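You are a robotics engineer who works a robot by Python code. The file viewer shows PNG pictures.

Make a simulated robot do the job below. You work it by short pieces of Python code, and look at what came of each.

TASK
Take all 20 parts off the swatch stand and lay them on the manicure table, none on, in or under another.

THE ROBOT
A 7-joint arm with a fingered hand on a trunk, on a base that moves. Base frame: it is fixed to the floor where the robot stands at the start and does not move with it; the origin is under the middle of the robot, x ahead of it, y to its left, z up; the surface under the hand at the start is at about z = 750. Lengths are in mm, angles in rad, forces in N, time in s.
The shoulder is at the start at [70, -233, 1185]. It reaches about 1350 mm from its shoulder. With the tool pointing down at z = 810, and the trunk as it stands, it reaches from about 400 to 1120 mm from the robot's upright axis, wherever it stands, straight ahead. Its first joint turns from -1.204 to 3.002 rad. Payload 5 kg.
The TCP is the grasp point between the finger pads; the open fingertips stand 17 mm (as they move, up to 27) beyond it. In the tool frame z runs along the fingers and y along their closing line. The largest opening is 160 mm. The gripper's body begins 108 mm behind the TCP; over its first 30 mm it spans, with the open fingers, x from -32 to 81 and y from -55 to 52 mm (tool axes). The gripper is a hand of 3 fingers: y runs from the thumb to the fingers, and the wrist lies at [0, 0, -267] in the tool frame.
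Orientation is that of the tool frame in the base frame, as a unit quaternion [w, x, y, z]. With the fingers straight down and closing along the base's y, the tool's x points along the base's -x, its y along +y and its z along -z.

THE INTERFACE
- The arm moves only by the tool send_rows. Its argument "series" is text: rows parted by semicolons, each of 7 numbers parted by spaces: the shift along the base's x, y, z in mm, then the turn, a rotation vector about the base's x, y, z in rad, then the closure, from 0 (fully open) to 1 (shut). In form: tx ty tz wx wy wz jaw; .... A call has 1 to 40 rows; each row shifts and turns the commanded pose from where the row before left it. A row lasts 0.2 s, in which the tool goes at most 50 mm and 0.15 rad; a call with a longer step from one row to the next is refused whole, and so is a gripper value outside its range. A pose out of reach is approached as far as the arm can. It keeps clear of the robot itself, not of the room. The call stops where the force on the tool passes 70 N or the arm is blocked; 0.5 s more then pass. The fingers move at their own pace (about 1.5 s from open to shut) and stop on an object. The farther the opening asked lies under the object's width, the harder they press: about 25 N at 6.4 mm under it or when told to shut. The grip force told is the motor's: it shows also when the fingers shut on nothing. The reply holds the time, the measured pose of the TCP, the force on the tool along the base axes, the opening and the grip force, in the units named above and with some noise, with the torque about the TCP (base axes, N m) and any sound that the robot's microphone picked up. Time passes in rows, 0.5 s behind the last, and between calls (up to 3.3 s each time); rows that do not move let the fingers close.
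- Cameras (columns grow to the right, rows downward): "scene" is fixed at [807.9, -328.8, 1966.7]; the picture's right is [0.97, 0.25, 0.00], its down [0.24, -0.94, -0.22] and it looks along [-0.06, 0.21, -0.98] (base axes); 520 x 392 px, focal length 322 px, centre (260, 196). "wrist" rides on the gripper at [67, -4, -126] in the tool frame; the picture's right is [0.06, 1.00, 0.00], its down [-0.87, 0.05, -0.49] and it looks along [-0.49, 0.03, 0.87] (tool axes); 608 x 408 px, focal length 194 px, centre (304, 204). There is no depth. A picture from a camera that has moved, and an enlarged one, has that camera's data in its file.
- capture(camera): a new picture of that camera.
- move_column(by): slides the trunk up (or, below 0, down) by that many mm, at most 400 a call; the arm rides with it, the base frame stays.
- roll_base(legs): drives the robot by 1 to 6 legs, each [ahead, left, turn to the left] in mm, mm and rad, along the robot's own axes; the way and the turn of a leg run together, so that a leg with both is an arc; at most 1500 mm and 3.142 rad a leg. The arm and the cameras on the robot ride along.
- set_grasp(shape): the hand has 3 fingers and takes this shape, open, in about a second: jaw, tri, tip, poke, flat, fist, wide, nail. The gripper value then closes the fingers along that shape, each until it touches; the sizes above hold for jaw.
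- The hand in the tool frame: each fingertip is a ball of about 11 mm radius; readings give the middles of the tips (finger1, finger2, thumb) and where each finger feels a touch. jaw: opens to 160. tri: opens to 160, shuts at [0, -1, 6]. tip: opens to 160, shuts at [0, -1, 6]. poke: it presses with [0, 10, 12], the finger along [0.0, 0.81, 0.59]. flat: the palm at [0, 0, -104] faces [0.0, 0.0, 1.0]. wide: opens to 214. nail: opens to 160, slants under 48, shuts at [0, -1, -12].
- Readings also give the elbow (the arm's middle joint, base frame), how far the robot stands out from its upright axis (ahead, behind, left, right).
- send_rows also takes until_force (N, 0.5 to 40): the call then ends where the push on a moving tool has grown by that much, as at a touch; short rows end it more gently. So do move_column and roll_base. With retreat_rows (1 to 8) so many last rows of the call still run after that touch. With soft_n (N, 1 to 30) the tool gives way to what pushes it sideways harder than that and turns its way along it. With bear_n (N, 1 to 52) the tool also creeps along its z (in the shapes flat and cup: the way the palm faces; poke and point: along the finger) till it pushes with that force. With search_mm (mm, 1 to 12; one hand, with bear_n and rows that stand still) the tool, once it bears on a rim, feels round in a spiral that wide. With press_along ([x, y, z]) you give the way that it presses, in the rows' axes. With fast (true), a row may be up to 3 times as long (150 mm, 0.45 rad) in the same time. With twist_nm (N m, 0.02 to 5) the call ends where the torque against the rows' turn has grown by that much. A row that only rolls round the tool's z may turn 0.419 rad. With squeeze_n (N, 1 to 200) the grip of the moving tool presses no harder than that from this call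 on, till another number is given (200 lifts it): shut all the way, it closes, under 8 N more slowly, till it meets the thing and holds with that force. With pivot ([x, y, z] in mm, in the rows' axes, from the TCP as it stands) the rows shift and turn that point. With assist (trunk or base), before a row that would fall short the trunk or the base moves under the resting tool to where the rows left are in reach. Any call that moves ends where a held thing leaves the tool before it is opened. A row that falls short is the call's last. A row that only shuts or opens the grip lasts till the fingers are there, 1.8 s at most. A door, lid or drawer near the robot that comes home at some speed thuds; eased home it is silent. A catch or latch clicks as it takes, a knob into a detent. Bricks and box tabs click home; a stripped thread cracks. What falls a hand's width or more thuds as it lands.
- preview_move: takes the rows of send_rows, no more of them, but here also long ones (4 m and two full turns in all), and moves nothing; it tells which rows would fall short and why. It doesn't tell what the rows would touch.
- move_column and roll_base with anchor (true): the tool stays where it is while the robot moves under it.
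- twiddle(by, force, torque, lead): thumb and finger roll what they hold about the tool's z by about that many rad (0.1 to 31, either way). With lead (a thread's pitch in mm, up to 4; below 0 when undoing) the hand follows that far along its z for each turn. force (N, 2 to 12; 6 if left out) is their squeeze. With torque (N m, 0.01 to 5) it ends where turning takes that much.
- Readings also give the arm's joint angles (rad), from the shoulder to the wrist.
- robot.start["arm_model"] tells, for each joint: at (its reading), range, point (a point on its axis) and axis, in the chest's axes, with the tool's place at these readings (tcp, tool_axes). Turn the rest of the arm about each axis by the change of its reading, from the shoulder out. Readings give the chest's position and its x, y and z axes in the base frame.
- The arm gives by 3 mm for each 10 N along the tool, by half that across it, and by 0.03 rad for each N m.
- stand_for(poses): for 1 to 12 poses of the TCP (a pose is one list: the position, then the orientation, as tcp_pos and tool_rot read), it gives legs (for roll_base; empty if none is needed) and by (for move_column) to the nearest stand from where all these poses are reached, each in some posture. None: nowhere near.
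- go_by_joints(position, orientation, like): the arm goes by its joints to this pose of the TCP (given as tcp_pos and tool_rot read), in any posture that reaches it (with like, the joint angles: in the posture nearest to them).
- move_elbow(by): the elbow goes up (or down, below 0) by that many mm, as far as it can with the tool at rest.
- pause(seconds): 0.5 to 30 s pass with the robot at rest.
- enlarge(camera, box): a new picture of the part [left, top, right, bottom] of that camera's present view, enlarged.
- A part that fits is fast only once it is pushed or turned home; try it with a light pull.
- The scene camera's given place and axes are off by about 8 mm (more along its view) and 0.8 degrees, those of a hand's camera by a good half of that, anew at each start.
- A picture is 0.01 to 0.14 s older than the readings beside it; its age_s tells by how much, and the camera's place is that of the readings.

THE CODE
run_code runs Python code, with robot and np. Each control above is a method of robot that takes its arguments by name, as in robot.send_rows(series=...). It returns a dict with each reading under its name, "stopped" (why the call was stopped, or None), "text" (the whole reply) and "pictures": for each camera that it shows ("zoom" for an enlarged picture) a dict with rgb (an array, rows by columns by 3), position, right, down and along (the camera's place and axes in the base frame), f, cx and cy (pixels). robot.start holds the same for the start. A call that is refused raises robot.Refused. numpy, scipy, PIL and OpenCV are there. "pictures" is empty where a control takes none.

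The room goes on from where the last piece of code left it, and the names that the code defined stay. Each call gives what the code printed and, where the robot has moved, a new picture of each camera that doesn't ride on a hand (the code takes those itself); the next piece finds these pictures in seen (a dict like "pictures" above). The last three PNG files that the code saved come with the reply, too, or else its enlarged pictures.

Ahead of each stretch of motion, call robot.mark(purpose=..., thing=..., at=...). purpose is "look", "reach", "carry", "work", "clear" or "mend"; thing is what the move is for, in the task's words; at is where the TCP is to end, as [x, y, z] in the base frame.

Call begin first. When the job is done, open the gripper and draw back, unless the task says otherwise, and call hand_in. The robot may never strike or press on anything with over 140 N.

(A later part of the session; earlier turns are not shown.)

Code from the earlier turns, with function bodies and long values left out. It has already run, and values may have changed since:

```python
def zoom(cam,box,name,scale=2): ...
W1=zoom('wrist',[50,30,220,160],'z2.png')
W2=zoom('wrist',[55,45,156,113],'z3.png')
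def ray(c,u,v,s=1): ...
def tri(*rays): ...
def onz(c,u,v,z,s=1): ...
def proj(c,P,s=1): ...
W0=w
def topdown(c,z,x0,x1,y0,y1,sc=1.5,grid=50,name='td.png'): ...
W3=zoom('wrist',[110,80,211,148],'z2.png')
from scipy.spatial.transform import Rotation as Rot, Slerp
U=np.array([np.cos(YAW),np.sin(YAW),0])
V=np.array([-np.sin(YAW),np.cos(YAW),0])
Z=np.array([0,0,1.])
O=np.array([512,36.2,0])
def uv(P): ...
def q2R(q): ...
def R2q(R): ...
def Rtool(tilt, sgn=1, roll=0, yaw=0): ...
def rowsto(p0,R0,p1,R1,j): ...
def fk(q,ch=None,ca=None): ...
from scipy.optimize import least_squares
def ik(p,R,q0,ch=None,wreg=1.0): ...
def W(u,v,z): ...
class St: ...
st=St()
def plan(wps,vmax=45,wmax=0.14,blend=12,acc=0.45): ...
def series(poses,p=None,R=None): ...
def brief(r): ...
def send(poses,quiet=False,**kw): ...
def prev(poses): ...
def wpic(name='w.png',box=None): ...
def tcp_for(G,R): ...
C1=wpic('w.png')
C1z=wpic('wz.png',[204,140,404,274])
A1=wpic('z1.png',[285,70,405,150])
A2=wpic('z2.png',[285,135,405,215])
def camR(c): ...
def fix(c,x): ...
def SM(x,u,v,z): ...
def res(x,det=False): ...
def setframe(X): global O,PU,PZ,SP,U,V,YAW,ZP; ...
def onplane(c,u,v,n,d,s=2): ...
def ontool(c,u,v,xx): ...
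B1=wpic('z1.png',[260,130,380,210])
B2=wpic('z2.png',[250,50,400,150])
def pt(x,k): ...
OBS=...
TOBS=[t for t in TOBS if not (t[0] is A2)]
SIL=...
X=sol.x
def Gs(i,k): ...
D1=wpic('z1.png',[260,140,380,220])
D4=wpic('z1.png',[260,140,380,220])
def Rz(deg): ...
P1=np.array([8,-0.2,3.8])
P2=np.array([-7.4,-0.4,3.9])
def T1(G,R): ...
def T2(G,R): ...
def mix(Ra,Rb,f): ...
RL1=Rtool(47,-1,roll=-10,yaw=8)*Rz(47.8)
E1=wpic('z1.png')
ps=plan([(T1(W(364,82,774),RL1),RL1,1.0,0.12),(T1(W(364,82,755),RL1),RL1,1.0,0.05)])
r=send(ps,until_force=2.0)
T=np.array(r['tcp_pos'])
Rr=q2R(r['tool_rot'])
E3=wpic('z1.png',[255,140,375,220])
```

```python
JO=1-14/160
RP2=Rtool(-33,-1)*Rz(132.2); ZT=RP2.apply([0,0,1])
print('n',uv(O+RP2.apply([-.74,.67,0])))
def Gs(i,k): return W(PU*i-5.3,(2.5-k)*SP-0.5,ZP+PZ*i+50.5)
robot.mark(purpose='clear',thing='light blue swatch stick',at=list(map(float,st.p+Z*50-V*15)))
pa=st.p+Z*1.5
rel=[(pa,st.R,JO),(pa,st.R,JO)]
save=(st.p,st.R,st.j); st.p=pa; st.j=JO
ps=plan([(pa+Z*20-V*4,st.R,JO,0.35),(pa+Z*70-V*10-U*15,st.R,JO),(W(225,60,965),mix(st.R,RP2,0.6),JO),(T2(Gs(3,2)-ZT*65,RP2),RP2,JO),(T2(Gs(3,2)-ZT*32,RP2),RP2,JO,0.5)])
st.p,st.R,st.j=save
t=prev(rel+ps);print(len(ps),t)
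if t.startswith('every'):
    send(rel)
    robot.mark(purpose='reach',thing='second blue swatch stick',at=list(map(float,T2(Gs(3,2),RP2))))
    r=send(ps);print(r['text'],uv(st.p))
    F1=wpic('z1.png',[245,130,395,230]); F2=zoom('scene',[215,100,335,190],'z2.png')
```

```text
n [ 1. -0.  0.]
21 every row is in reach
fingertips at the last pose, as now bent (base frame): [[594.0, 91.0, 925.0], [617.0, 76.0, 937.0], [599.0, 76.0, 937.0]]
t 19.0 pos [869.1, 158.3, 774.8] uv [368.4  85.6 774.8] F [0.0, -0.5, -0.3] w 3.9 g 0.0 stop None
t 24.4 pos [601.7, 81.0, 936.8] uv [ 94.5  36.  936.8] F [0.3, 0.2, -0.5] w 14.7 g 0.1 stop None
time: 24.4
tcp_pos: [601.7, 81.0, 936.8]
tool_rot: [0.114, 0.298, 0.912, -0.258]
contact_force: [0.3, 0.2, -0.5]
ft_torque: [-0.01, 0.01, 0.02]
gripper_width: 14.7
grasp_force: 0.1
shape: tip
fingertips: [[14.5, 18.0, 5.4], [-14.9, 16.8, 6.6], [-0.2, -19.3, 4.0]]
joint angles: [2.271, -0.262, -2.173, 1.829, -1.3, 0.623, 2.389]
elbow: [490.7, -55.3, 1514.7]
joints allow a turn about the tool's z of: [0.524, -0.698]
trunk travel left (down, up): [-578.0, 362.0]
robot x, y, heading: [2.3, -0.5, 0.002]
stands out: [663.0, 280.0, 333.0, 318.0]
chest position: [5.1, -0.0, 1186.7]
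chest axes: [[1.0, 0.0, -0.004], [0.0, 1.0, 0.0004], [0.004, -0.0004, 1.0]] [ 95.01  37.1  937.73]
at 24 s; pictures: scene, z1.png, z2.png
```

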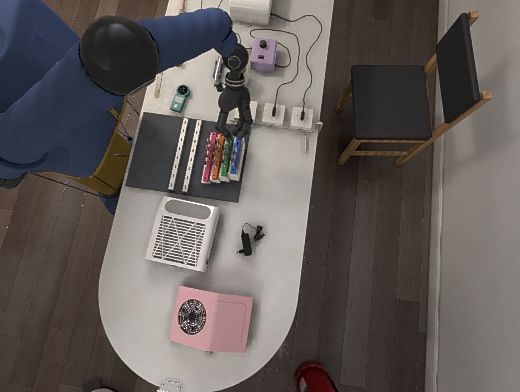

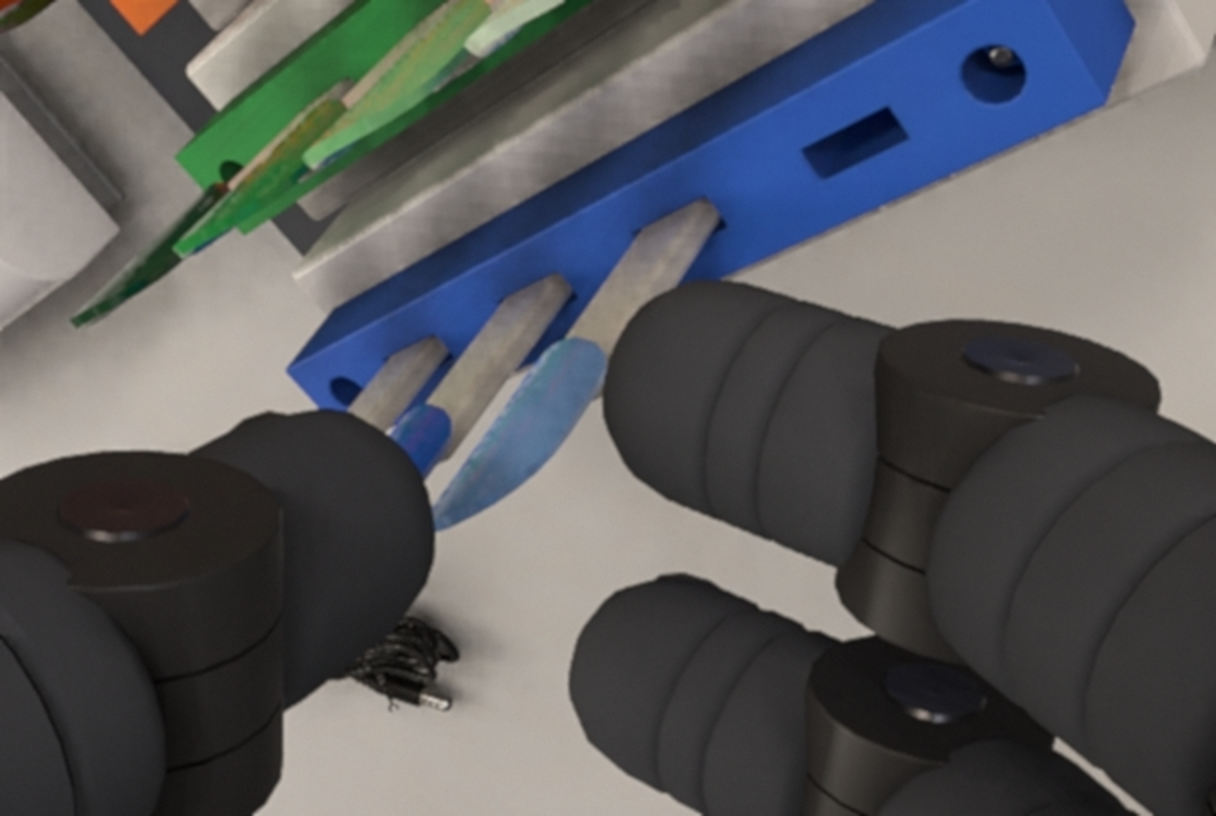

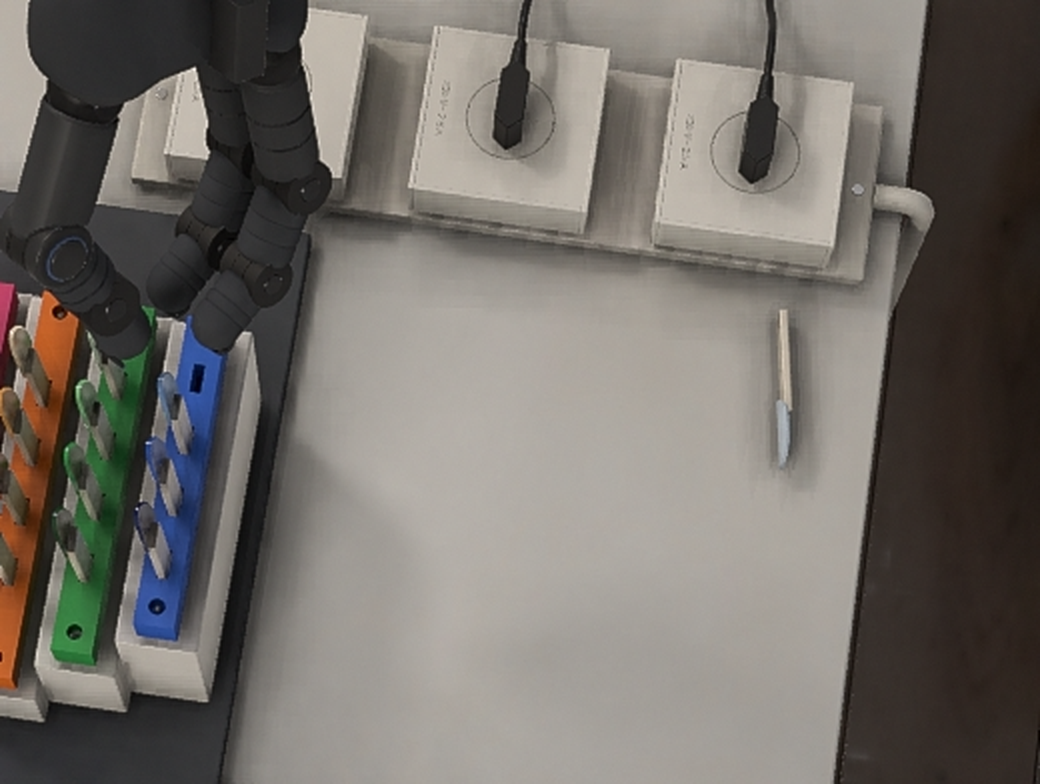

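```python
# bundle adjustment with one true tool pose per stop
MPn=np.mean([c['rot'].inv().apply(c['position']-c['tcp']) for c in (W1,C1,B1,D1,D4,E1,E3,F1)],0)
MRn=Rot.from_matrix(np.array([c['rot'].as_matrix().T@camR(c) for c in (W1,C1,B1,D1,D4,E1,E3,F1)])).mean()
print(MPn,np.std([c['rot'].inv().apply(c['position']-c['tcp']) for c in (W1,C1,B1,D1,D4,E1,E3,F1)],0))
groups=[[W0,W1,W2,W3],[C1,C1z,A1,A2],[B1,B2],[D1],[F1]]
gid={id(c):n for n,g_ in enumerate(groups) for c in g_}
def prior(g_):
    c=g_[-1];Rc=Rot.from_matrix(camR(c))*MRn.inv();Tc=c['position']-Rc.apply(MPn)
    return (Tc+c['tcp'])/2,mix(Rc,c['rot'],0.5)
PR=[prior(g_) for g_ in groups]
for g_,p_ in zip(groups,PR): print((p_[0]-g_[0]['tcp'])*2)
def toolpose(n,x): d=x[30+6*n:36+6*n]; return PR[n][0]+d[:3],Rot.from_rotvec(d[3:]*0.001)*PR[n][1]
def fix(c,x):
    o=dict(c)
    if 'tcp' in c:
        if id(c) in gid: T,Rt=toolpose(gid[id(c)],x)
        else: T,Rt=prior([c])
        R2=(Rt*MRn*Rot.from_rotvec(x[3:6]*0.01)).as_matrix();o['position']=T+Rt.apply(MPn+MRn.apply(x[:3]));o['T']=T;o['Rt']=Rt
    else:
        R=camR(c);R2=R@Rot.from_rotvec(x[9:12]*0.01).as_matrix();o['position']=np.array(c['position'])+R@x[6:9]
    o['right'],o['down'],o['along']=R2[:,0],R2[:,1],R2[:,2]; return o
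_pt2=pt
def pt(x,k):
    if k[0]=='e': return SM(x,x[16]*k[1]+2+x[29],(2.5-k[2])*x[21]+k[3]*5.6,x[17]*k[1]+x[28])
    return _pt2(x,k)
OBS+=[(D1,('s',3,1,1,1),421,672),(D1,('s',3,1,-1,1),470,675),(D1,('s',3,1,1,-1),428,541),(D1,('s',3,2,1,1),436,389),(D1,('s',3,2,-1,1),486,392),(D1,('h',3,1),437,802),(D1,('s',2,2,1,1),767,202),(D1,('s',2,2,-1,1),809,204),
(F1,('s',3,1,-1,-1),803,152),(F1,('s',3,1,-1,1),890,106),(F1,('s',3,1,1,1),908,134),(F1,('s',3,1,1,-1),822,178),(F1,('h',3,1),994,73),(F1,('c',3,-1,-1),288,371),(F1,('c',3,1,1),1104,104),(F1,('c',2,-1,-1),177,158),(F1,('s',3,2,1,1),724,222)]
TOBS=[t for t in TOBS if t[1][0]=='e' and t[0] is not W2]+[(D1,('e',3,1,-1),463,479),(D1,('e',3,1,1),458,626),(D1,('e',3,2,-1),480,135),(D1,('e',3,2,1),474,272),(W2,('e',0,1,1),985,203),(W3,('e',1,1,1),330,100)]
ftD=np.array([[15.2,19.1,6.3],[-15.4,19.0,5.9],[0.4,-20.9,5.2]]);ftF=np.array(r['fingertips'])
SIL+=[(D1,ftD[0],[(623,385),(635,445),(665,493),(640,320),(690,268)]),(D1,ftD[1],[(585,750),(598,685),(640,640),(600,812)]),(D1,ftD[2],[(359,555),(345,495),(300,437),(345,630),(305,685)]),
(F1,ftF[0],[(603,390),(615,435),(645,475),(615,335),(660,295)]),(F1,ftF[1],[(570,680),(583,630),(625,592),(585,730)]),(F1,ftF[2],[(434,525),(422,475),(385,432),(422,580),(390,620)])]
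def res(x,det=False):
    out=[];cache={}
    def F(c):
        if id(c) not in cache: cache[id(c)]=fix(c,x)
        return cache[id(c)]
    for lst,sg in ((OBS,0.25),(TOBS,0.5)):
        for c,k,u,v in lst:
            cc=F(c);P=pt(x,k);dep=(P-cc['position'])@cc['along']
            e=(proj(cc,P,2)-[u,v])/2/cc['f']*dep; out+=list(e/sg)
            if det and np.abs(e).max()>0.6: print(k,e.round(1),end='; ')
    for c,f_,ps_ in SIL:
        cc=F(c);T,Rr=(cc['T'],cc['Rt']) if 'tcp' in c else toolpose(1,x);P=T+Rr.apply(f_)
        for u,v in ps_:
            p,d=ray(cc,u,v,2);e=np.linalg.norm(np.cross(P-p,d))-x[25]; out.append(e/0.7)
            if det: print(round(e,1),end=' ')
    out+=list(x[0:3]/3)+list(x[3:6]/0.6)+list(x[6:9]/8)+list(x[9:12]/1.2)+[(x[25]-11)/0.5]
    out+=list((x[30:].reshape(-1,6)/[.7,.7,.7,2.5,2.5,2.5]).ravel())
    return np.array(out)
sol=least_squares(res,np.r_[X[:29],-1,np.zeros(30)],loss='soft_l1');X=sol.x;res(X,True);print();print(X[:12]);print(X[12:30]);print(X[30:].reshape(-1,6))
Gold=Gs(3,2);setframe(X);print('old target in new frame',uv(Gold)-[3*PU,0.5*SP,ZP+3*PZ])
T,Rt=toolpose(4,X);print('true',T,'cmd',st.p,'pinch rel stick',uv(T+Rt.apply(P2)+ZT*32)-[3*PU,0.5*SP,ZP+3*PZ])
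print('nail top',onplane(F1,437,530,U,3*PU-5.5)-[0,0,3*PZ])
```

```text
[  65.99   -3.41 -126.15] [0.71 1.15 0.51]
[-0.99  1.14 -0.39]
[-0.98 -0.31 -0.32]
[ 0.2  -0.14  0.84]
[ 2.22  0.91 -0.48]
[0.37 0.26 1.18]
('c', 0, -1, -1) [-0.6  0.1]; ('c', 0, 1, -1) [-1.5  0.7]; ('h', 0, 1) [0.1 0.7]; ('c', 0, -1, 1) [-0.8 -0.3]; ('c', 0, 1, 1) [-1.8 -0.9]; ('s', 2, 2, 1, 1) [-0.4 26.4]; ('s', 2, 2, -1, 1) [-0.5 26.4]; ('e', 3, 2, -1) [ 0.1 -0.6]; ('e', 3, 2, -1) [ 0.1 -1. ]; ('e', 0, 1, 1) [ 3.1 -0. ]; ('e', 1, 1, 1) [ 2.7 -0.4]; 0.3 0.0 -0.0 0.5 0.1 0.1 -0.1 -0.8 0.4 0.2 0.1 1.2 1.1 -0.3 -0.2 0.2 0.1 -0.3 -0.2 -0.1 -0.9 -0.5 -1.3 -1.8 0.4 0.5 -0.6 -0.1 0.5 0.5 0.0 0.4 0.2 0.2 0.1 0.1 -0.6 -0.1 -0.4 -0.5 0.5 1.0 0.0 0.2 -0.4 0.2 0.1 0.1 0.0 -0.5 -0.0 0.3 0.1 -0.2 -0.5 -0.7 -0.7 0.1 0.8 0.6 -0.1 -0.9 1.0 0.4 -0.3 -0.5 -1.2 -0.3 0.3 0.5 0.5 -0.0 -0.4 
[-3.52 -1.21  1.8  -0.15 -0.7   0.13  0.53 -6.85 -1.74 -0.5  -0.45 -0.35]
[510.    33.58 793.58  10.55  35.49  21.64  98.62   8.66   8.81  27.6   77.45  26.66   9.91  11.09   2.23   6.24  39.18  -1.6 ]
[[ 0.   -0.72 -0.36  1.37  0.78  1.07]
 [-0.39  0.12 -0.32  0.06  1.07  0.73]
 [ 0.08 -0.    1.11 -0.32  0.92  0.56]
 [-0.39 -0.35 -1.2   4.33 -1.5  -0.62]
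 [ 1.25  1.96  1.17  0.57 -0.73 -3.74]]
old target in new frame [-4.61  0.77 51.99]
true [603.14  83.09 938.56] cmd [602.11  82.11 937.73] pinch rel stick [-3.49  1.63 52.79]
nail top [100.96  12.55  63.36]
at 24 s; pictures: none, as the robot has not moved
```

```python
RP2=Rtool(-33,-1)*Rz(132.2); ZT=RP2.apply([0,0,1])
def Gs(i,k): return W(PU*i-5.3,(2.5-k)*SP-0.5,ZP+PZ*i+50)
r=send(plan([(T2(Gs(3,2),RP2),RP2,JO,0.35)]))
G1=wpic('z1.png',[245,130,395,230])
assert np.linalg.norm(r['contact_force'])<2.5
r=send([(st.p,st.R,1.0)]);print(r['text'])
G2=wpic('z2.png',[245,130,395,230])
```

```text
t 25.6 pos [603.2, 62.8, 910.3] uv [ 95.8  19.2 910.3] F [-0.3, -0.6, -0.1] w 14.7 g 0.2 stop None
t 26.7 pos [602.9, 62.1, 909.9] uv [ 95.4  18.6 909.9] F [0.4, 0.8, 0.3] w 0.0 g 3.7 stop None
time: 26.7
tcp_pos: [602.9, 62.1, 909.9]
tool_rot: [0.114, 0.298, 0.912, -0.258]
contact_force: [0.4, 0.8, 0.3]
mean force: [-0.12, 0.14, 0.05]
ft_torque: [0.0, -0.01, 0.01]
gripper_width: 0.0
grasp_force: 3.7
shape: tip
fingertips: [[15.7, 7.2, 6.3], [-14.7, 5.6, 6.3], [-0.5, -10.2, 4.0]]
touch: [-, [-10.3, -1.6, 6.5], [-8.4, -2.8, 3.8]]
joint angles: [2.229, -0.244, -2.197, 1.855, -1.285, 0.571, 2.414]
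elbow: [508.3, -71.5, 1500.7]
joints allow a turn about the tool's z of: [0.524, -1.047]
trunk travel left (down, up): [-578.0, 362.0]
robot x, y, heading: [2.3, -0.5, 0.002]
stands out: [660.0, 280.0, 316.0, 318.0]
chest position: [5.2, -0.0, 1186.7]
chest axes: [[1.0, 0.0, -0.0042], [0.0, 1.0, 0.0005], [0.0042, -0.0005, 1.0]]
at 27 s; pictures: scene, z1.png, z2.png
```

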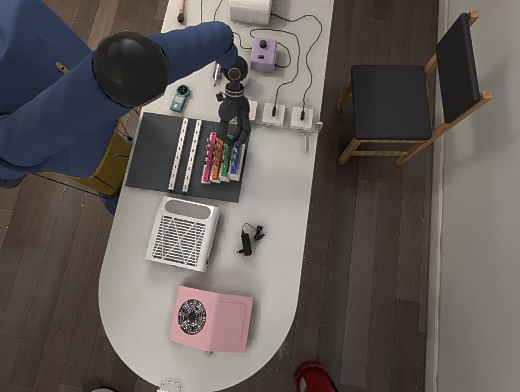

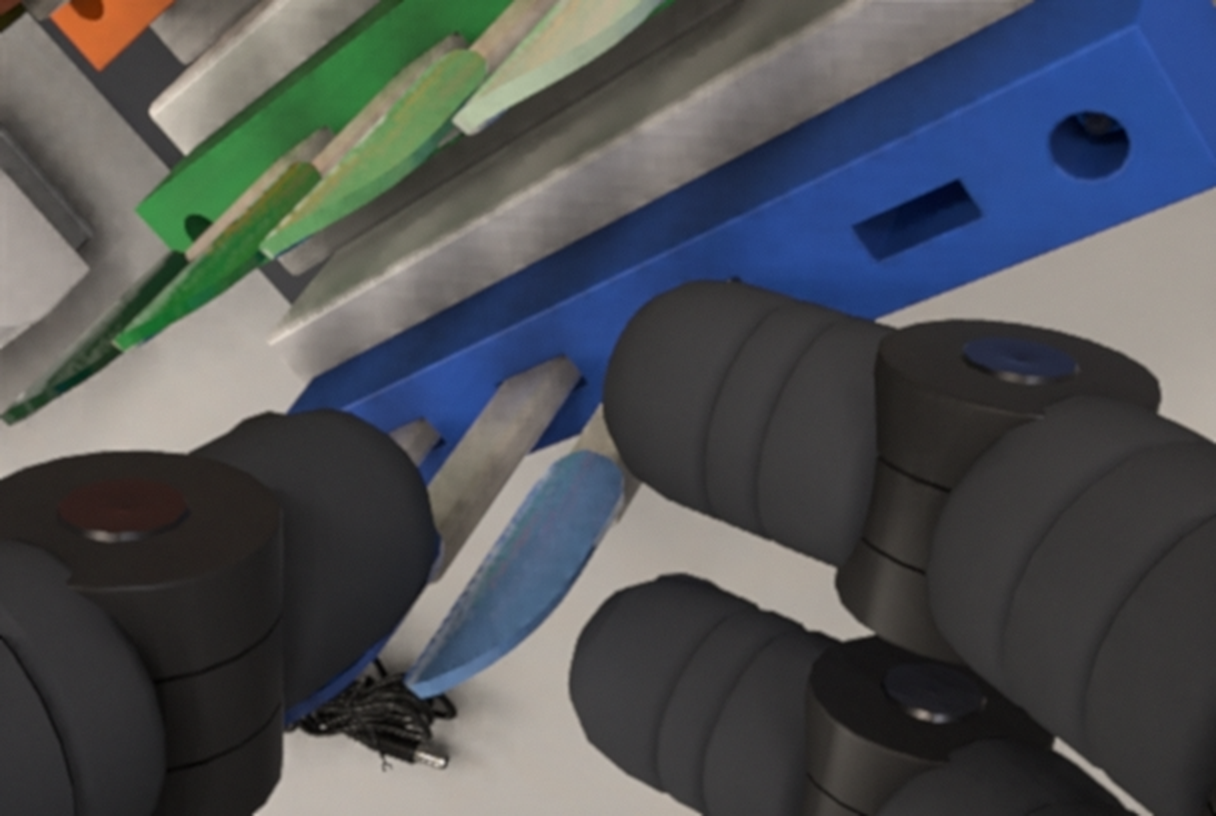

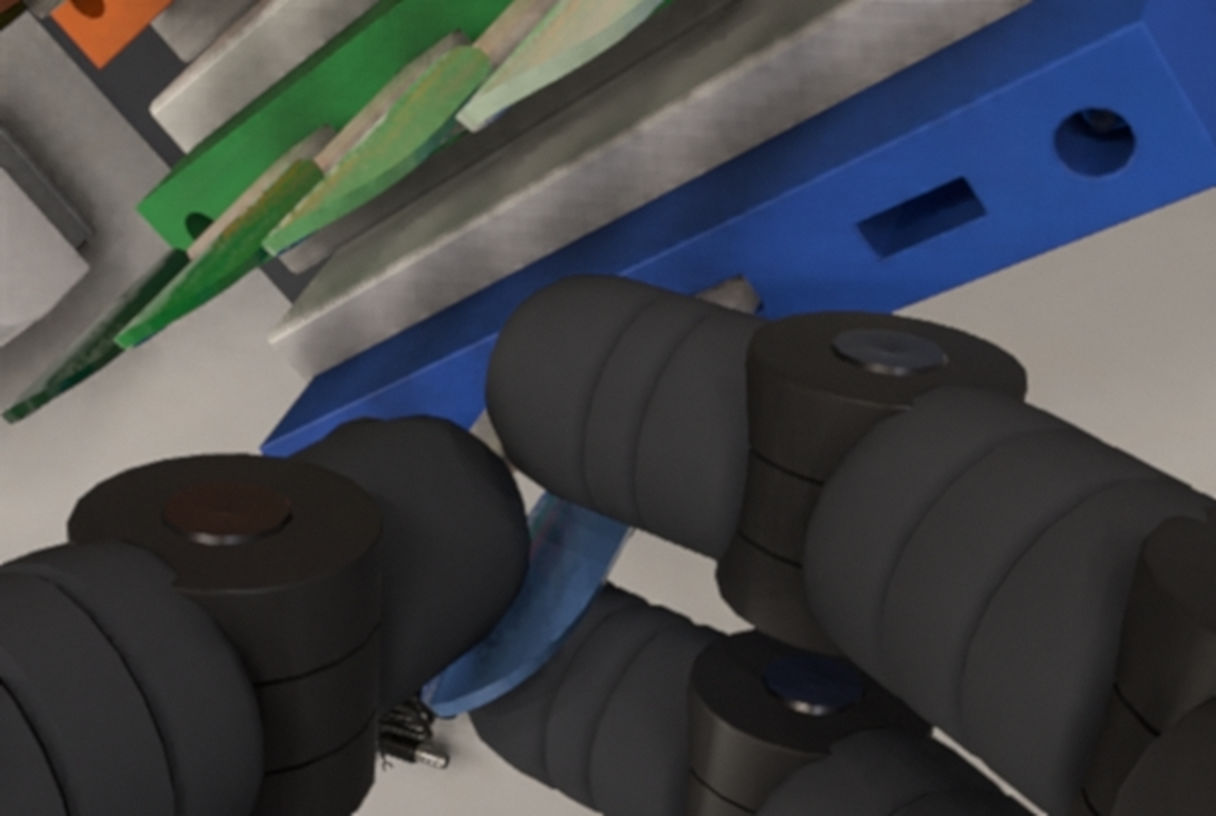

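```python
RL2=Rtool(47,-1,roll=25,yaw=-4)*Rz(132.2)
P2=np.array([-7.6,-1.5,5.0])
SLOTS=[(358,84),(324,84),(290,84),(256,84),(222,84)]+[(u,-12) for u in (358,324,290,256,222)]+[(u,-108) for u in (358,324,290,256,222,188)]
ZL=768
NAMES={3:'blue',2:'green',1:'orange',0:'pink'}
def carry_plan(i,k,slot,zend):
    u,v=slot; R0=st.R; p=st.p; g=uv(p+R0.apply(P2))
    top=960 if i==3 else 945
    wp=[(p+Z*20,R0,1.0,0.25)]
    if i==3: wp+=[(p+Z*48+V*8+U*4,R0,1.0,0.6)]
    else: wp+=[(T2(W(g[0]+5,g[1]+10,g[2]+48),R0),R0,1.0,0.6)]
    Rm=mix(R0,RL2,0.2); wp+=[(T2(W(140,g[1]+10+(v-g[1])*0.15,top),Rm),Rm,1.0)]
    Rm=mix(R0,RL2,0.7); wp+=[(T2(W(u-0.2*(u-140)+5,v+(g[1]-v)*0.2,880),Rm),Rm,1.0)]
    wp+=[(T2(W(u,v,805),RL2),RL2,1.0),(T2(W(u,v,zend),RL2),RL2,1.0,0.4)]
    return plan(wp)
ps=carry_plan(3,2,SLOTS[1],782); t=prev(ps);print(len(ps),t)
if t.startswith('every'):
    robot.mark(purpose='carry',thing='second blue swatch stick',at=list(map(float,T2(W(*SLOTS[1],ZL),RL2))))
    r=send(ps);print(r['text'],st.p)
    H1=wpic('z1.png',[204,100,404,234]); H2=zoom('scene',[245,115,332,181],'z2.png')
```

```text
16 every row is in reach
fingertips at the last pose, as now bent (base frame): [[819.0, 167.0, 801.0], [833.0, 153.0, 778.0], [813.0, 150.0, 787.0]]
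t 30.9 pos [822.6, 153.1, 792.1] uv [323.5  85.9 792.1] F [0.3, 0.1, 0.4] w 0.0 g 10.0 stop None
time: 30.9
tcp_pos: [822.6, 153.1, 792.1]
tool_rot: [-0.334, 0.39, 0.81, 0.283]
contact_force: [0.3, 0.1, 0.4]
ft_torque: [0.02, 0.02, 0.0]
gripper_width: 0.0
grasp_force: 10.0
shape: tip
fingertips: [[14.3, 4.1, 4.9], [-15.1, 4.2, 5.9], [-0.5, -7.6, 3.4]]
touch: [-, [-8.9, -0.2, 5.4], [-3.1, -2.2, 4.7]]
joint angles: [1.571, 0.347, -1.925, 1.335, -0.569, 0.777, 2.197]
elbow: [611.3, -393.1, 1178.5]
joints allow a turn about the tool's z of: [1.222, -5.76]
trunk travel left (down, up): [-578.0, 362.0]
robot x, y, heading: [2.3, -0.5, 0.002]
stands out: [969.0, 280.0, 280.0, 492.0]
chest position: [6.0, -3.2, 1189.4]
chest axes: [[1.0, 0.0, -0.0056], [0.0, 1.0, 0.0025], [0.0056, -0.0025, 1.0]] [822.5  151.8  791.16]
at 31 s; pictures: scene, z1.png, z2.png
```

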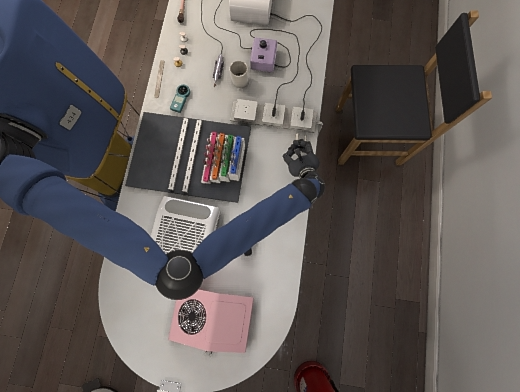

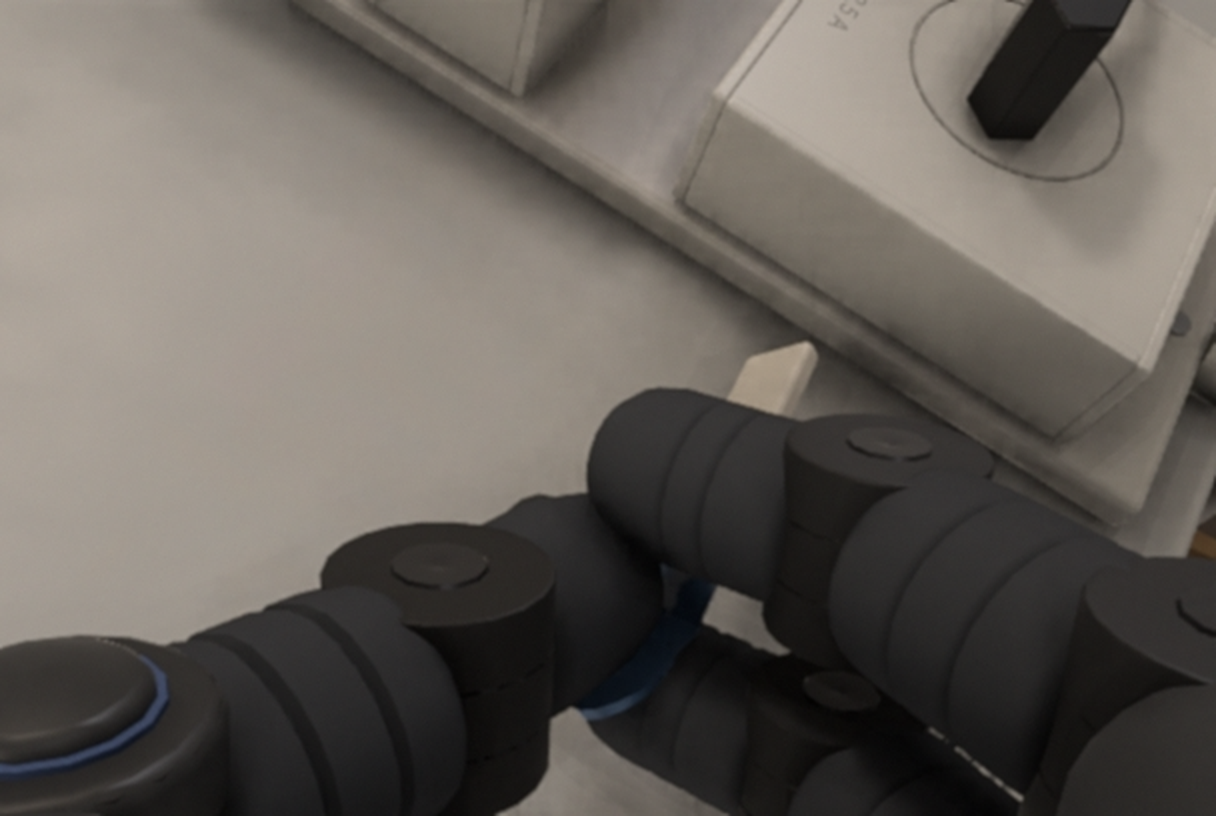

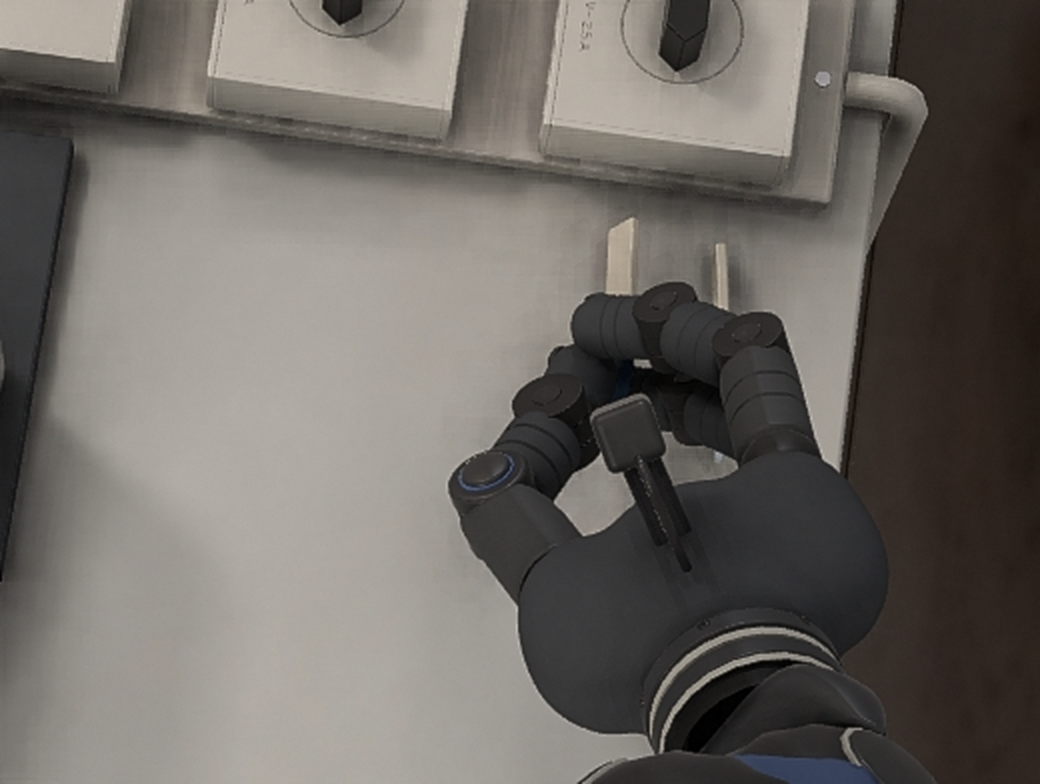

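```python
def ontool2(c,u,v,xx):
    cc=fix(c,X);p,d=ray(cc,u,v,2);T,Rr=cc['T'],cc['Rt'];p=Rr.inv().apply(p-T);d=Rr.inv().apply(d);return p+d*(xx-p[0])/d[0]
Jc=ontool2(H1,890,441,25.5);Jo=ontool2(F1,1021,360,25.5);Tc=ontool2(H1,440,565,11);To=ontool2(F1,124,510,11);print(Jc,Jo,Tc,To)
print('first stick',uv(onz(fix(F2,X),783,310,757,2)),uv(onz(fix(F2,X),782,467,758,2)))
def cyl(c,hx=10.5,rad=11): 
    a=np.linspace(0,2*np.pi,24);return np.array([[c[0]+s*hx,c[1]+rad*np.cos(t),c[2]+rad*np.sin(t)] for s in (-1,1) for t in a])
for roll in (25,20):
  R=Rtool(47,-1,roll=roll,yaw=-4)*Rz(132.2)
  for nm,c in [('f2 closed',[-15,Jc[1],Jc[2]]),('f2 open',[-15,Jo[1],Jo[2]]),('th closed',[0,Tc[1],Tc[2]]),('th open',[0,To[1],To[2]])]:
    pts=np.array([uv(O+q) for q in R.apply(cyl(c)-P2)]);print(roll,nm,pts[pts[:,2].argmin()])
  for nm,c in [('ball f2',[-15,4.2,5.9]),('ball f2 open',[-15,17.5,6.3]),('th',[0,-7.6,3.4]),('th open',[0,-19.3,4])]: print(nm,uv(O+R.apply(np.array(c)-P2)))
```

```text
[25.5  23.45 -9.78] [ 25.5   36.02 -10.66] [ 11.   -21.8  -14.35] [ 11.   -31.69 -15.21]
first stick [356.31 153.84 757.  ] [364.91  77.01 758.  ]
25 f2 closed [27.27 -2.59 -6.44]
25 f2 open [38.43  2.34 -3.29]
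25 th closed [-17.52 -18.84  -1.62]
25 th open [-25.93 -23.89  -3.13]
ball f2 [ 7.94 -0.41 -4.99]
ball f2 open [19.43  5.82 -2.48]
th [-8.21 -0.2   5.49]
th open [-18.54  -4.96   2.69]
20 f2 closed [27.73 -2.63 -4.03]
20 f2 open [38.57  2.33  0.05]
20 th closed [-17.32 -18.85  -3.02]
20 th open [-25.56 -23.92  -5.23]
ball f2 [ 8.34 -0.43 -4.28]
ball f2 open [19.57  5.81 -0.82]
th [-8.65 -0.17  4.76]
th open [-18.71  -4.95   1.1 ]
at 31 s; pictures: none, as the robot has not moved
```

```python
RLa=Rtool(47,-1,roll=22,yaw=-4)*Rz(132.2)
r=send(plan([(T2(W(319,84,767),RLa),RLa,1.0,0.1)]),until_force=2.5)
T=np.array(r['tcp_pos']);Rr=q2R(r['tool_rot']);print([uv(T+Rr.apply(f)) for f in r['fingertips']])
def release(name):
    robot.mark(purpose='clear',thing=name,at=list(map(float,st.p+Z*60)))
    return send([(st.p,st.R,JO)])
def reach_plan(i,k):
    p=st.p;R0=st.R;G=Gs(i,k);g=uv(G);s=uv(p)
    wp=[(p+Z*14-V*2,R0,JO,0.3),(p+Z*60-V*6-U*6,R0,JO)]
    Rm=mix(R0,RP2,0.6); zt=965 if i==3 else 945 if i==2 else 925
    wp+=[(T2(W(150+0.2*(s[0]-150),0.35*s[1]+0.65*(g[1]+36),zt),Rm),Rm,JO)]
    if i<2: wp+=[(T2(W(g[0]+22,g[1]+42,g[2]+68),RP2),RP2,JO)]
    else: wp+=[(T2(G-ZT*62+U*4,RP2),RP2,JO)]
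    wp+=[(T2(G-ZT*36,RP2),RP2,JO,0.6),(T2(G,RP2),RP2,JO,0.35)]
    return plan(wp)
def Gs(i,k): return W(PU*i-5.3,(2.5-k)*SP-0.8,ZP+PZ*i+50)
r=release('second blue swatch stick')
H3=wpic('z1.png',[204,100,404,234])
ps=reach_plan(3,3);t=prev(ps);print(len(ps),t)
for p_,R_,j_ in ps[-9:]: print(uv(p_+R_.apply(P2)),np.degrees((R_*RP2.inv()).magnitude()).round(1))
```

```text
t 32.9 pos [816.4, 153.1, 776.7] uv [317.3  86.6 776.7] F [0.6, 0.5, 0.2] w 0.0 g 10.5 stop stopped in row 6: the force on the tool changed by as much as was asked; the commanded pose now lies on the row's line, as far along as the tool got
[array([313.1 ,  99.08, 785.15]), array([325.98,  86.02, 761.26]), array([310.28,  85.47, 772.31])]
t 34.4 pos [816.4, 153.1, 776.7] uv [317.3  86.6 776.7] F [0.5, 0.4, -0.6] w 13.6 g 0.0 stop None
18 every row is in reach
fingertips at the last pose, as now bent (base frame): [[606.0, 51.0, 892.0], [630.0, 37.0, 903.0], [596.0, 20.0, 913.0]]
[174.14  41.04 963.69] 29.4
[156.04  35.11 963.31] 21.7
[137.97  29.31 962.28] 14.0
[120.36  23.71 961.17] 6.5
[106.17  15.91 954.62] 0.9
[101.65   4.45 937.82] 0.0
[101.17  -4.46 924.11] 0.0
[101.16 -11.81 912.79] 0.0
[101.16 -14.6  908.5 ] 0.0
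at 34 s; pictures: scene, z1.png
```

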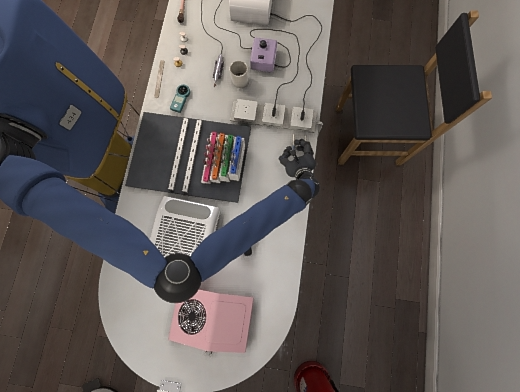

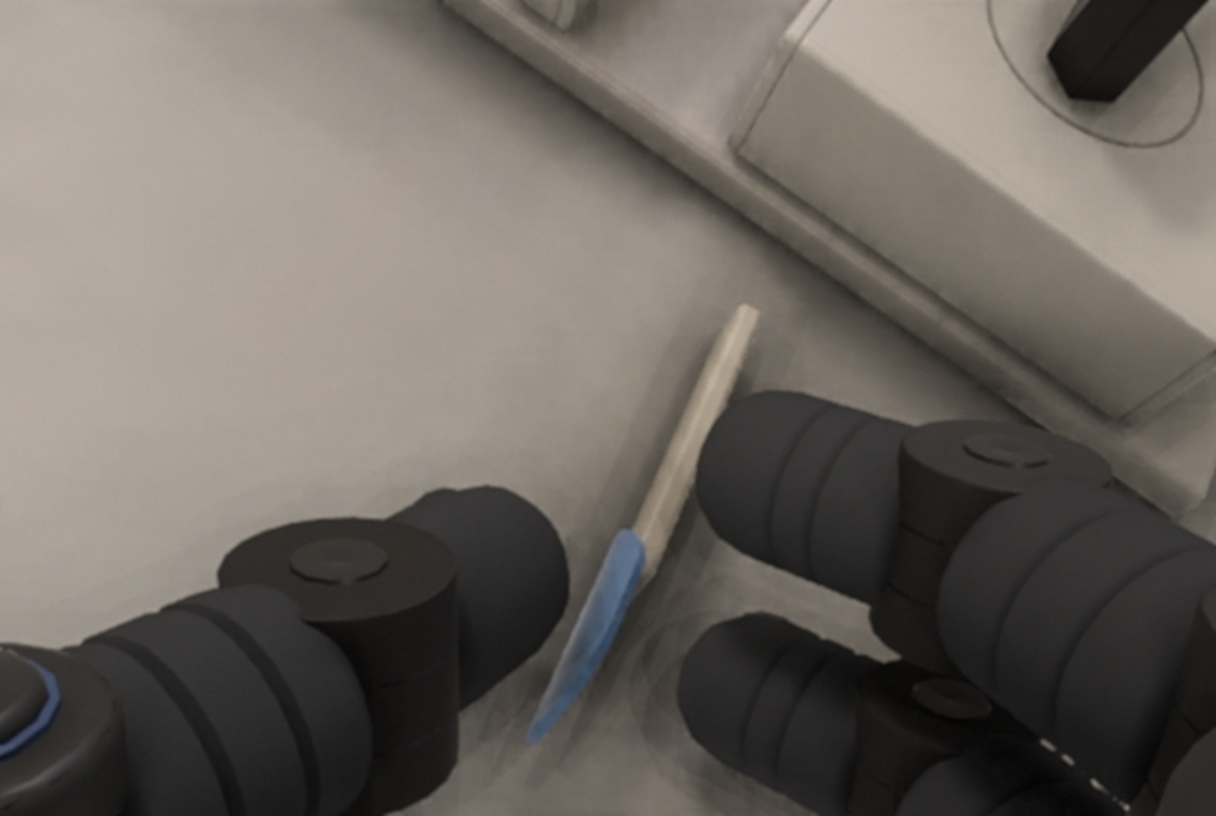

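```python
ORD={1:'first',2:'second',3:'third',4:'fourth'}
def nm(i,k): return '%s %s swatch stick'%(ORD[k],NAMES[i])
def reach(i,k):
    ps=reach_plan(i,k);t=prev(ps)
    assert t.startswith('every'),t
    robot.mark(purpose='reach',thing=nm(i,k),at=list(map(float,T2(Gs(i,k),RP2))))
    r=send(ps)
    print('  off',(uv(r['tcp_pos'])-uv(st.p)).round(1),'touch',r.get('touch'))
    assert not r['stopped'] and np.linalg.norm(r['contact_force'])<2.5
    return r
def pinch():
    r=send([(st.p,st.R,1.0)]);print('  tips',r['fingertips'],'touch',r.get('touch'));return r
r=reach(3,3)
G1=wpic('z1.png',[245,130,395,230])
r=pinch()
G2=wpic('z2.png',[245,130,395,230]); zoom('scene',[215,100,335,190],'z3.png');
```

```text
t 38.3 pos [606.7, 37.4, 908.5] uv [ 96.6  -6.4 908.5] F [-0.2, 0.9, -0.5] w 13.3 g 0.1 stop None
  off [ 0.   0.3 -0.8] touch None
t 39.4 pos [607.0, 36.9, 909.8] uv [ 96.8  -6.9 909.8] F [0.3, 0.5, 0.8] w 0.0 g 10.0 stop None
  tips [[14.5, 6.2, 6.1], [-15.3, 9.3, 6.7], [0.1, -6.5, 4.1]] touch [None, [-8.6, 6.3, 16.4], [-2.9, 0.1, 5.7]]
at 39 s; pictures: scene, z1.png, z2.png, z3.png
```

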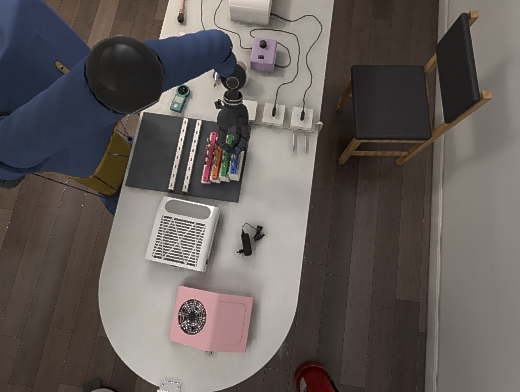

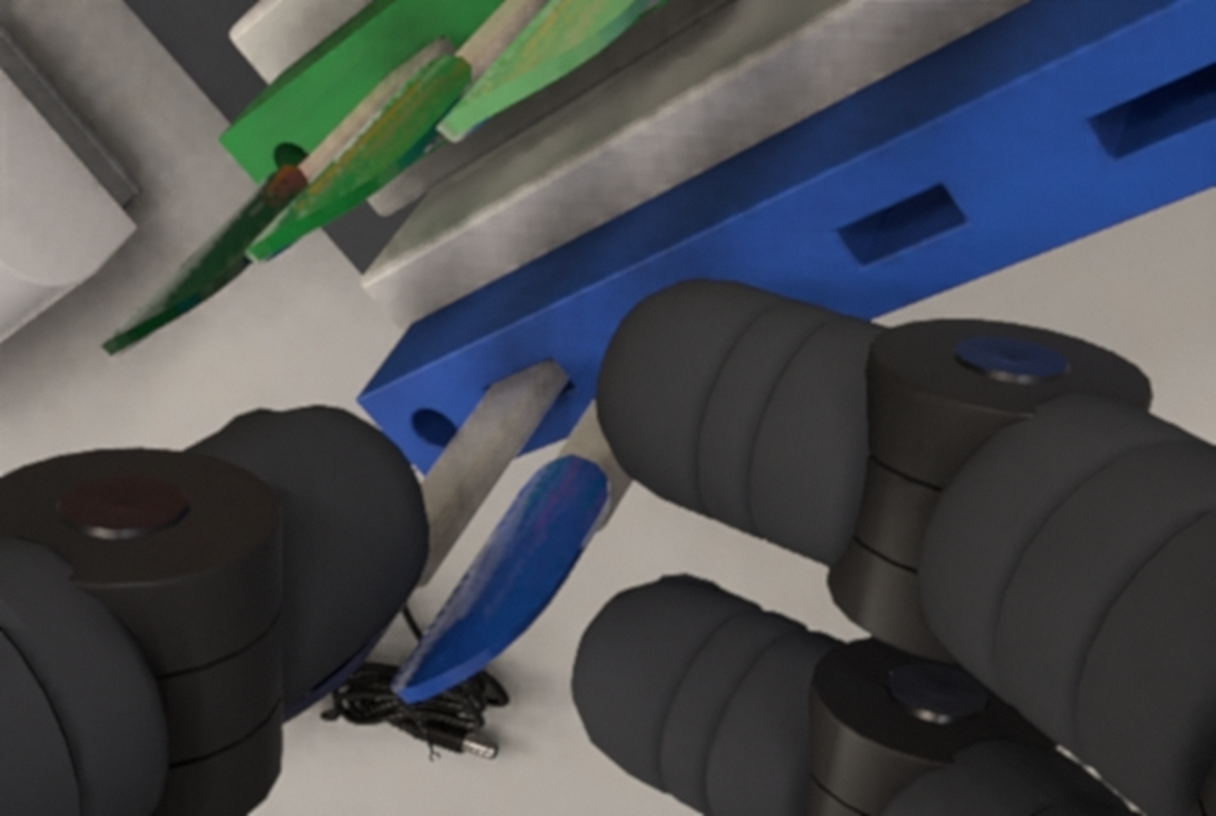

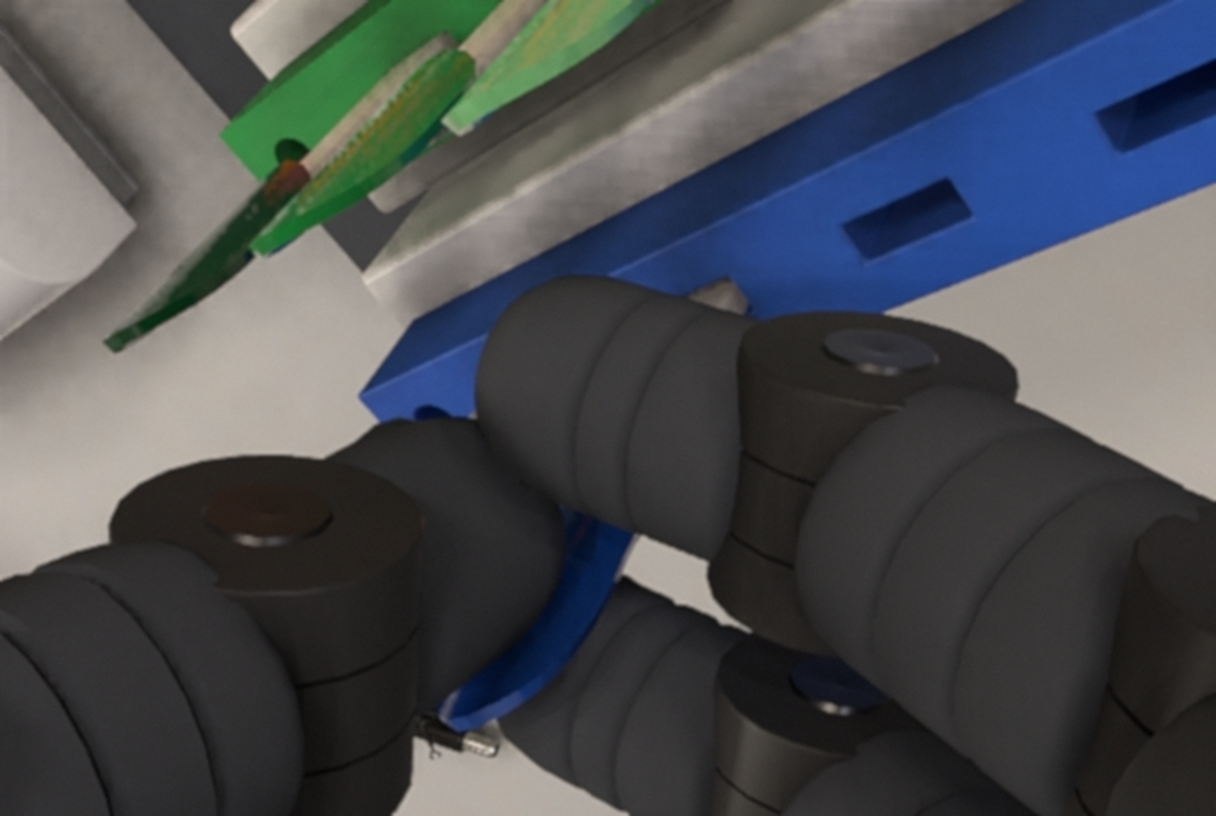

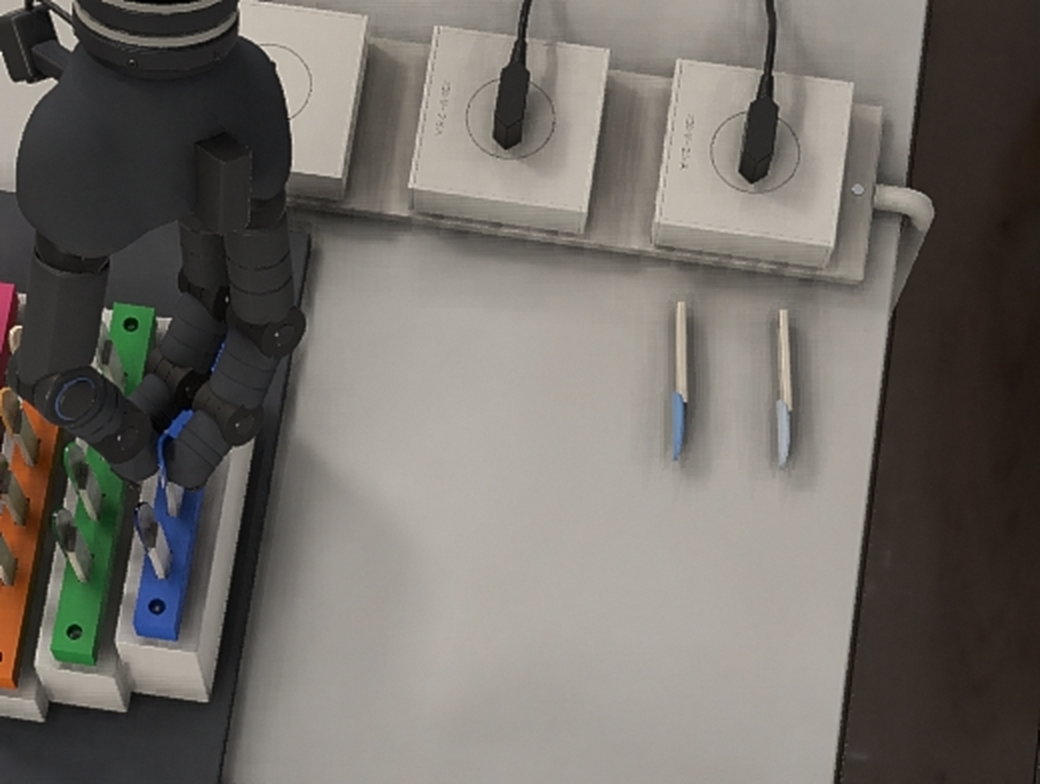

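```python
RL2=Rtool(47,-1,roll=14,yaw=-5)*Rz(132.2); ZL=766.3
SLOTS=[(358,84),(319,84),(285,84),(251,84),(217,84)]+[(u,-14) for u in (358,324,290,256,222)]+[(u,-112) for u in (358,324,290,256,222,188)]
def Gs(i,k): return W(PU*i-5.0,(2.5-k)*SP-0.6,ZP+PZ*i+52)
def carry(i,k,n):
    ps=carry_plan(i,k,SLOTS[n],ZL+8)[:-1]
    ps=carry_plan(i,k,SLOTS[n],ZL); t=prev(ps); assert t.startswith('every'),t
    robot.mark(purpose='carry',thing=nm(i,k),at=list(map(float,T2(W(*SLOTS[n],ZL),RL2))))
    r=send(ps);T=np.array(r['tcp_pos']);Rr=q2R(r['tool_rot'])
    print('  f2',uv(T+Rr.apply(r['fingertips'][1])).round(1),'touch',r.get('touch'))
    assert not r['stopped'] and r.get('touch') is not None and np.linalg.norm(r['contact_force'])<6
    return r
def carry_plan(i,k,slot,zend):
    u,v=slot; R0=st.R; p=st.p; g=uv(p+R0.apply(P2))
    top=960 if i==3 else 945
    wp=[(p+Z*20,R0,1.0,0.25)]
    if i==3: wp+=[(p+Z*48+V*8+U*4,R0,1.0,0.6)]
    else: wp+=[(T2(W(g[0]+4,g[1]+8,max(g[2]+48,905)),R0),R0,1.0,0.6)]
    Rm=mix(R0,RL2,0.2); wp+=[(T2(W(140,g[1]+10+(v-g[1])*0.15,top),Rm),Rm,1.0)]
    Rm=mix(R0,RL2,0.7); wp+=[(T2(W(u-0.2*(u-140)+5,v+(g[1]-v)*0.2,880),Rm),Rm,1.0)]
    wp+=[(T2(W(u,v,808),RL2),RL2,1.0),(T2(W(u,v,zend+12),RL2),RL2,1.0,0.5),(T2(W(u,v,zend),RL2),RL2,1.0,0.2)]
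    return plan(wp)
r=carry(3,3,2)
H1=wpic('z1.png',[204,100,404,234])
release(nm(3,3))
reach(3,4); G1=wpic('z2.png',[245,130,395,230])
pinch(); zoom('scene',[215,100,335,190],'z3.png');
```

```text
t 43.5 pos [781.7, 147.3, 776.3] uv [282.2  84.5 776.3] F [-0.9, -0.1, 0.1] w 0.0 g 10.4 stop None
  f2 [295.7  84.3 765.1] touch [None, [-9.3, 1.8, 5.7], [-2.3, -0.6, 4.9]]
t 44.8 pos [781.6, 147.5, 776.4] uv [282.1  84.7 776.4] F [-0.1, -0.9, -0.1] w 12.1 g 0.0 stop None
t 48.6 pos [610.0, 9.3, 911.3] uv [ 96.9 -34.7 911.3] F [0.0, 0.4, 0.2] w 12.2 g 0.0 stop None
  off [ 0.  -0.6 -0. ] touch None
t 49.5 pos [610.2, 9.3, 911.6] uv [ 97.1 -34.7 911.6] F [-0.2, -0.2, -1.0] w 0.1 g 9.7 stop None
  tips [[15.2, 7.2, 6.6], [-15.0, 7.0, 6.2], [0.0, -7.1, 4.7]] touch [None, [-9.2, 1.1, 6.1], [-7.6, -0.7, 5.1]]
at 49 s; pictures: scene, z1.png, z2.png, z3.png
```

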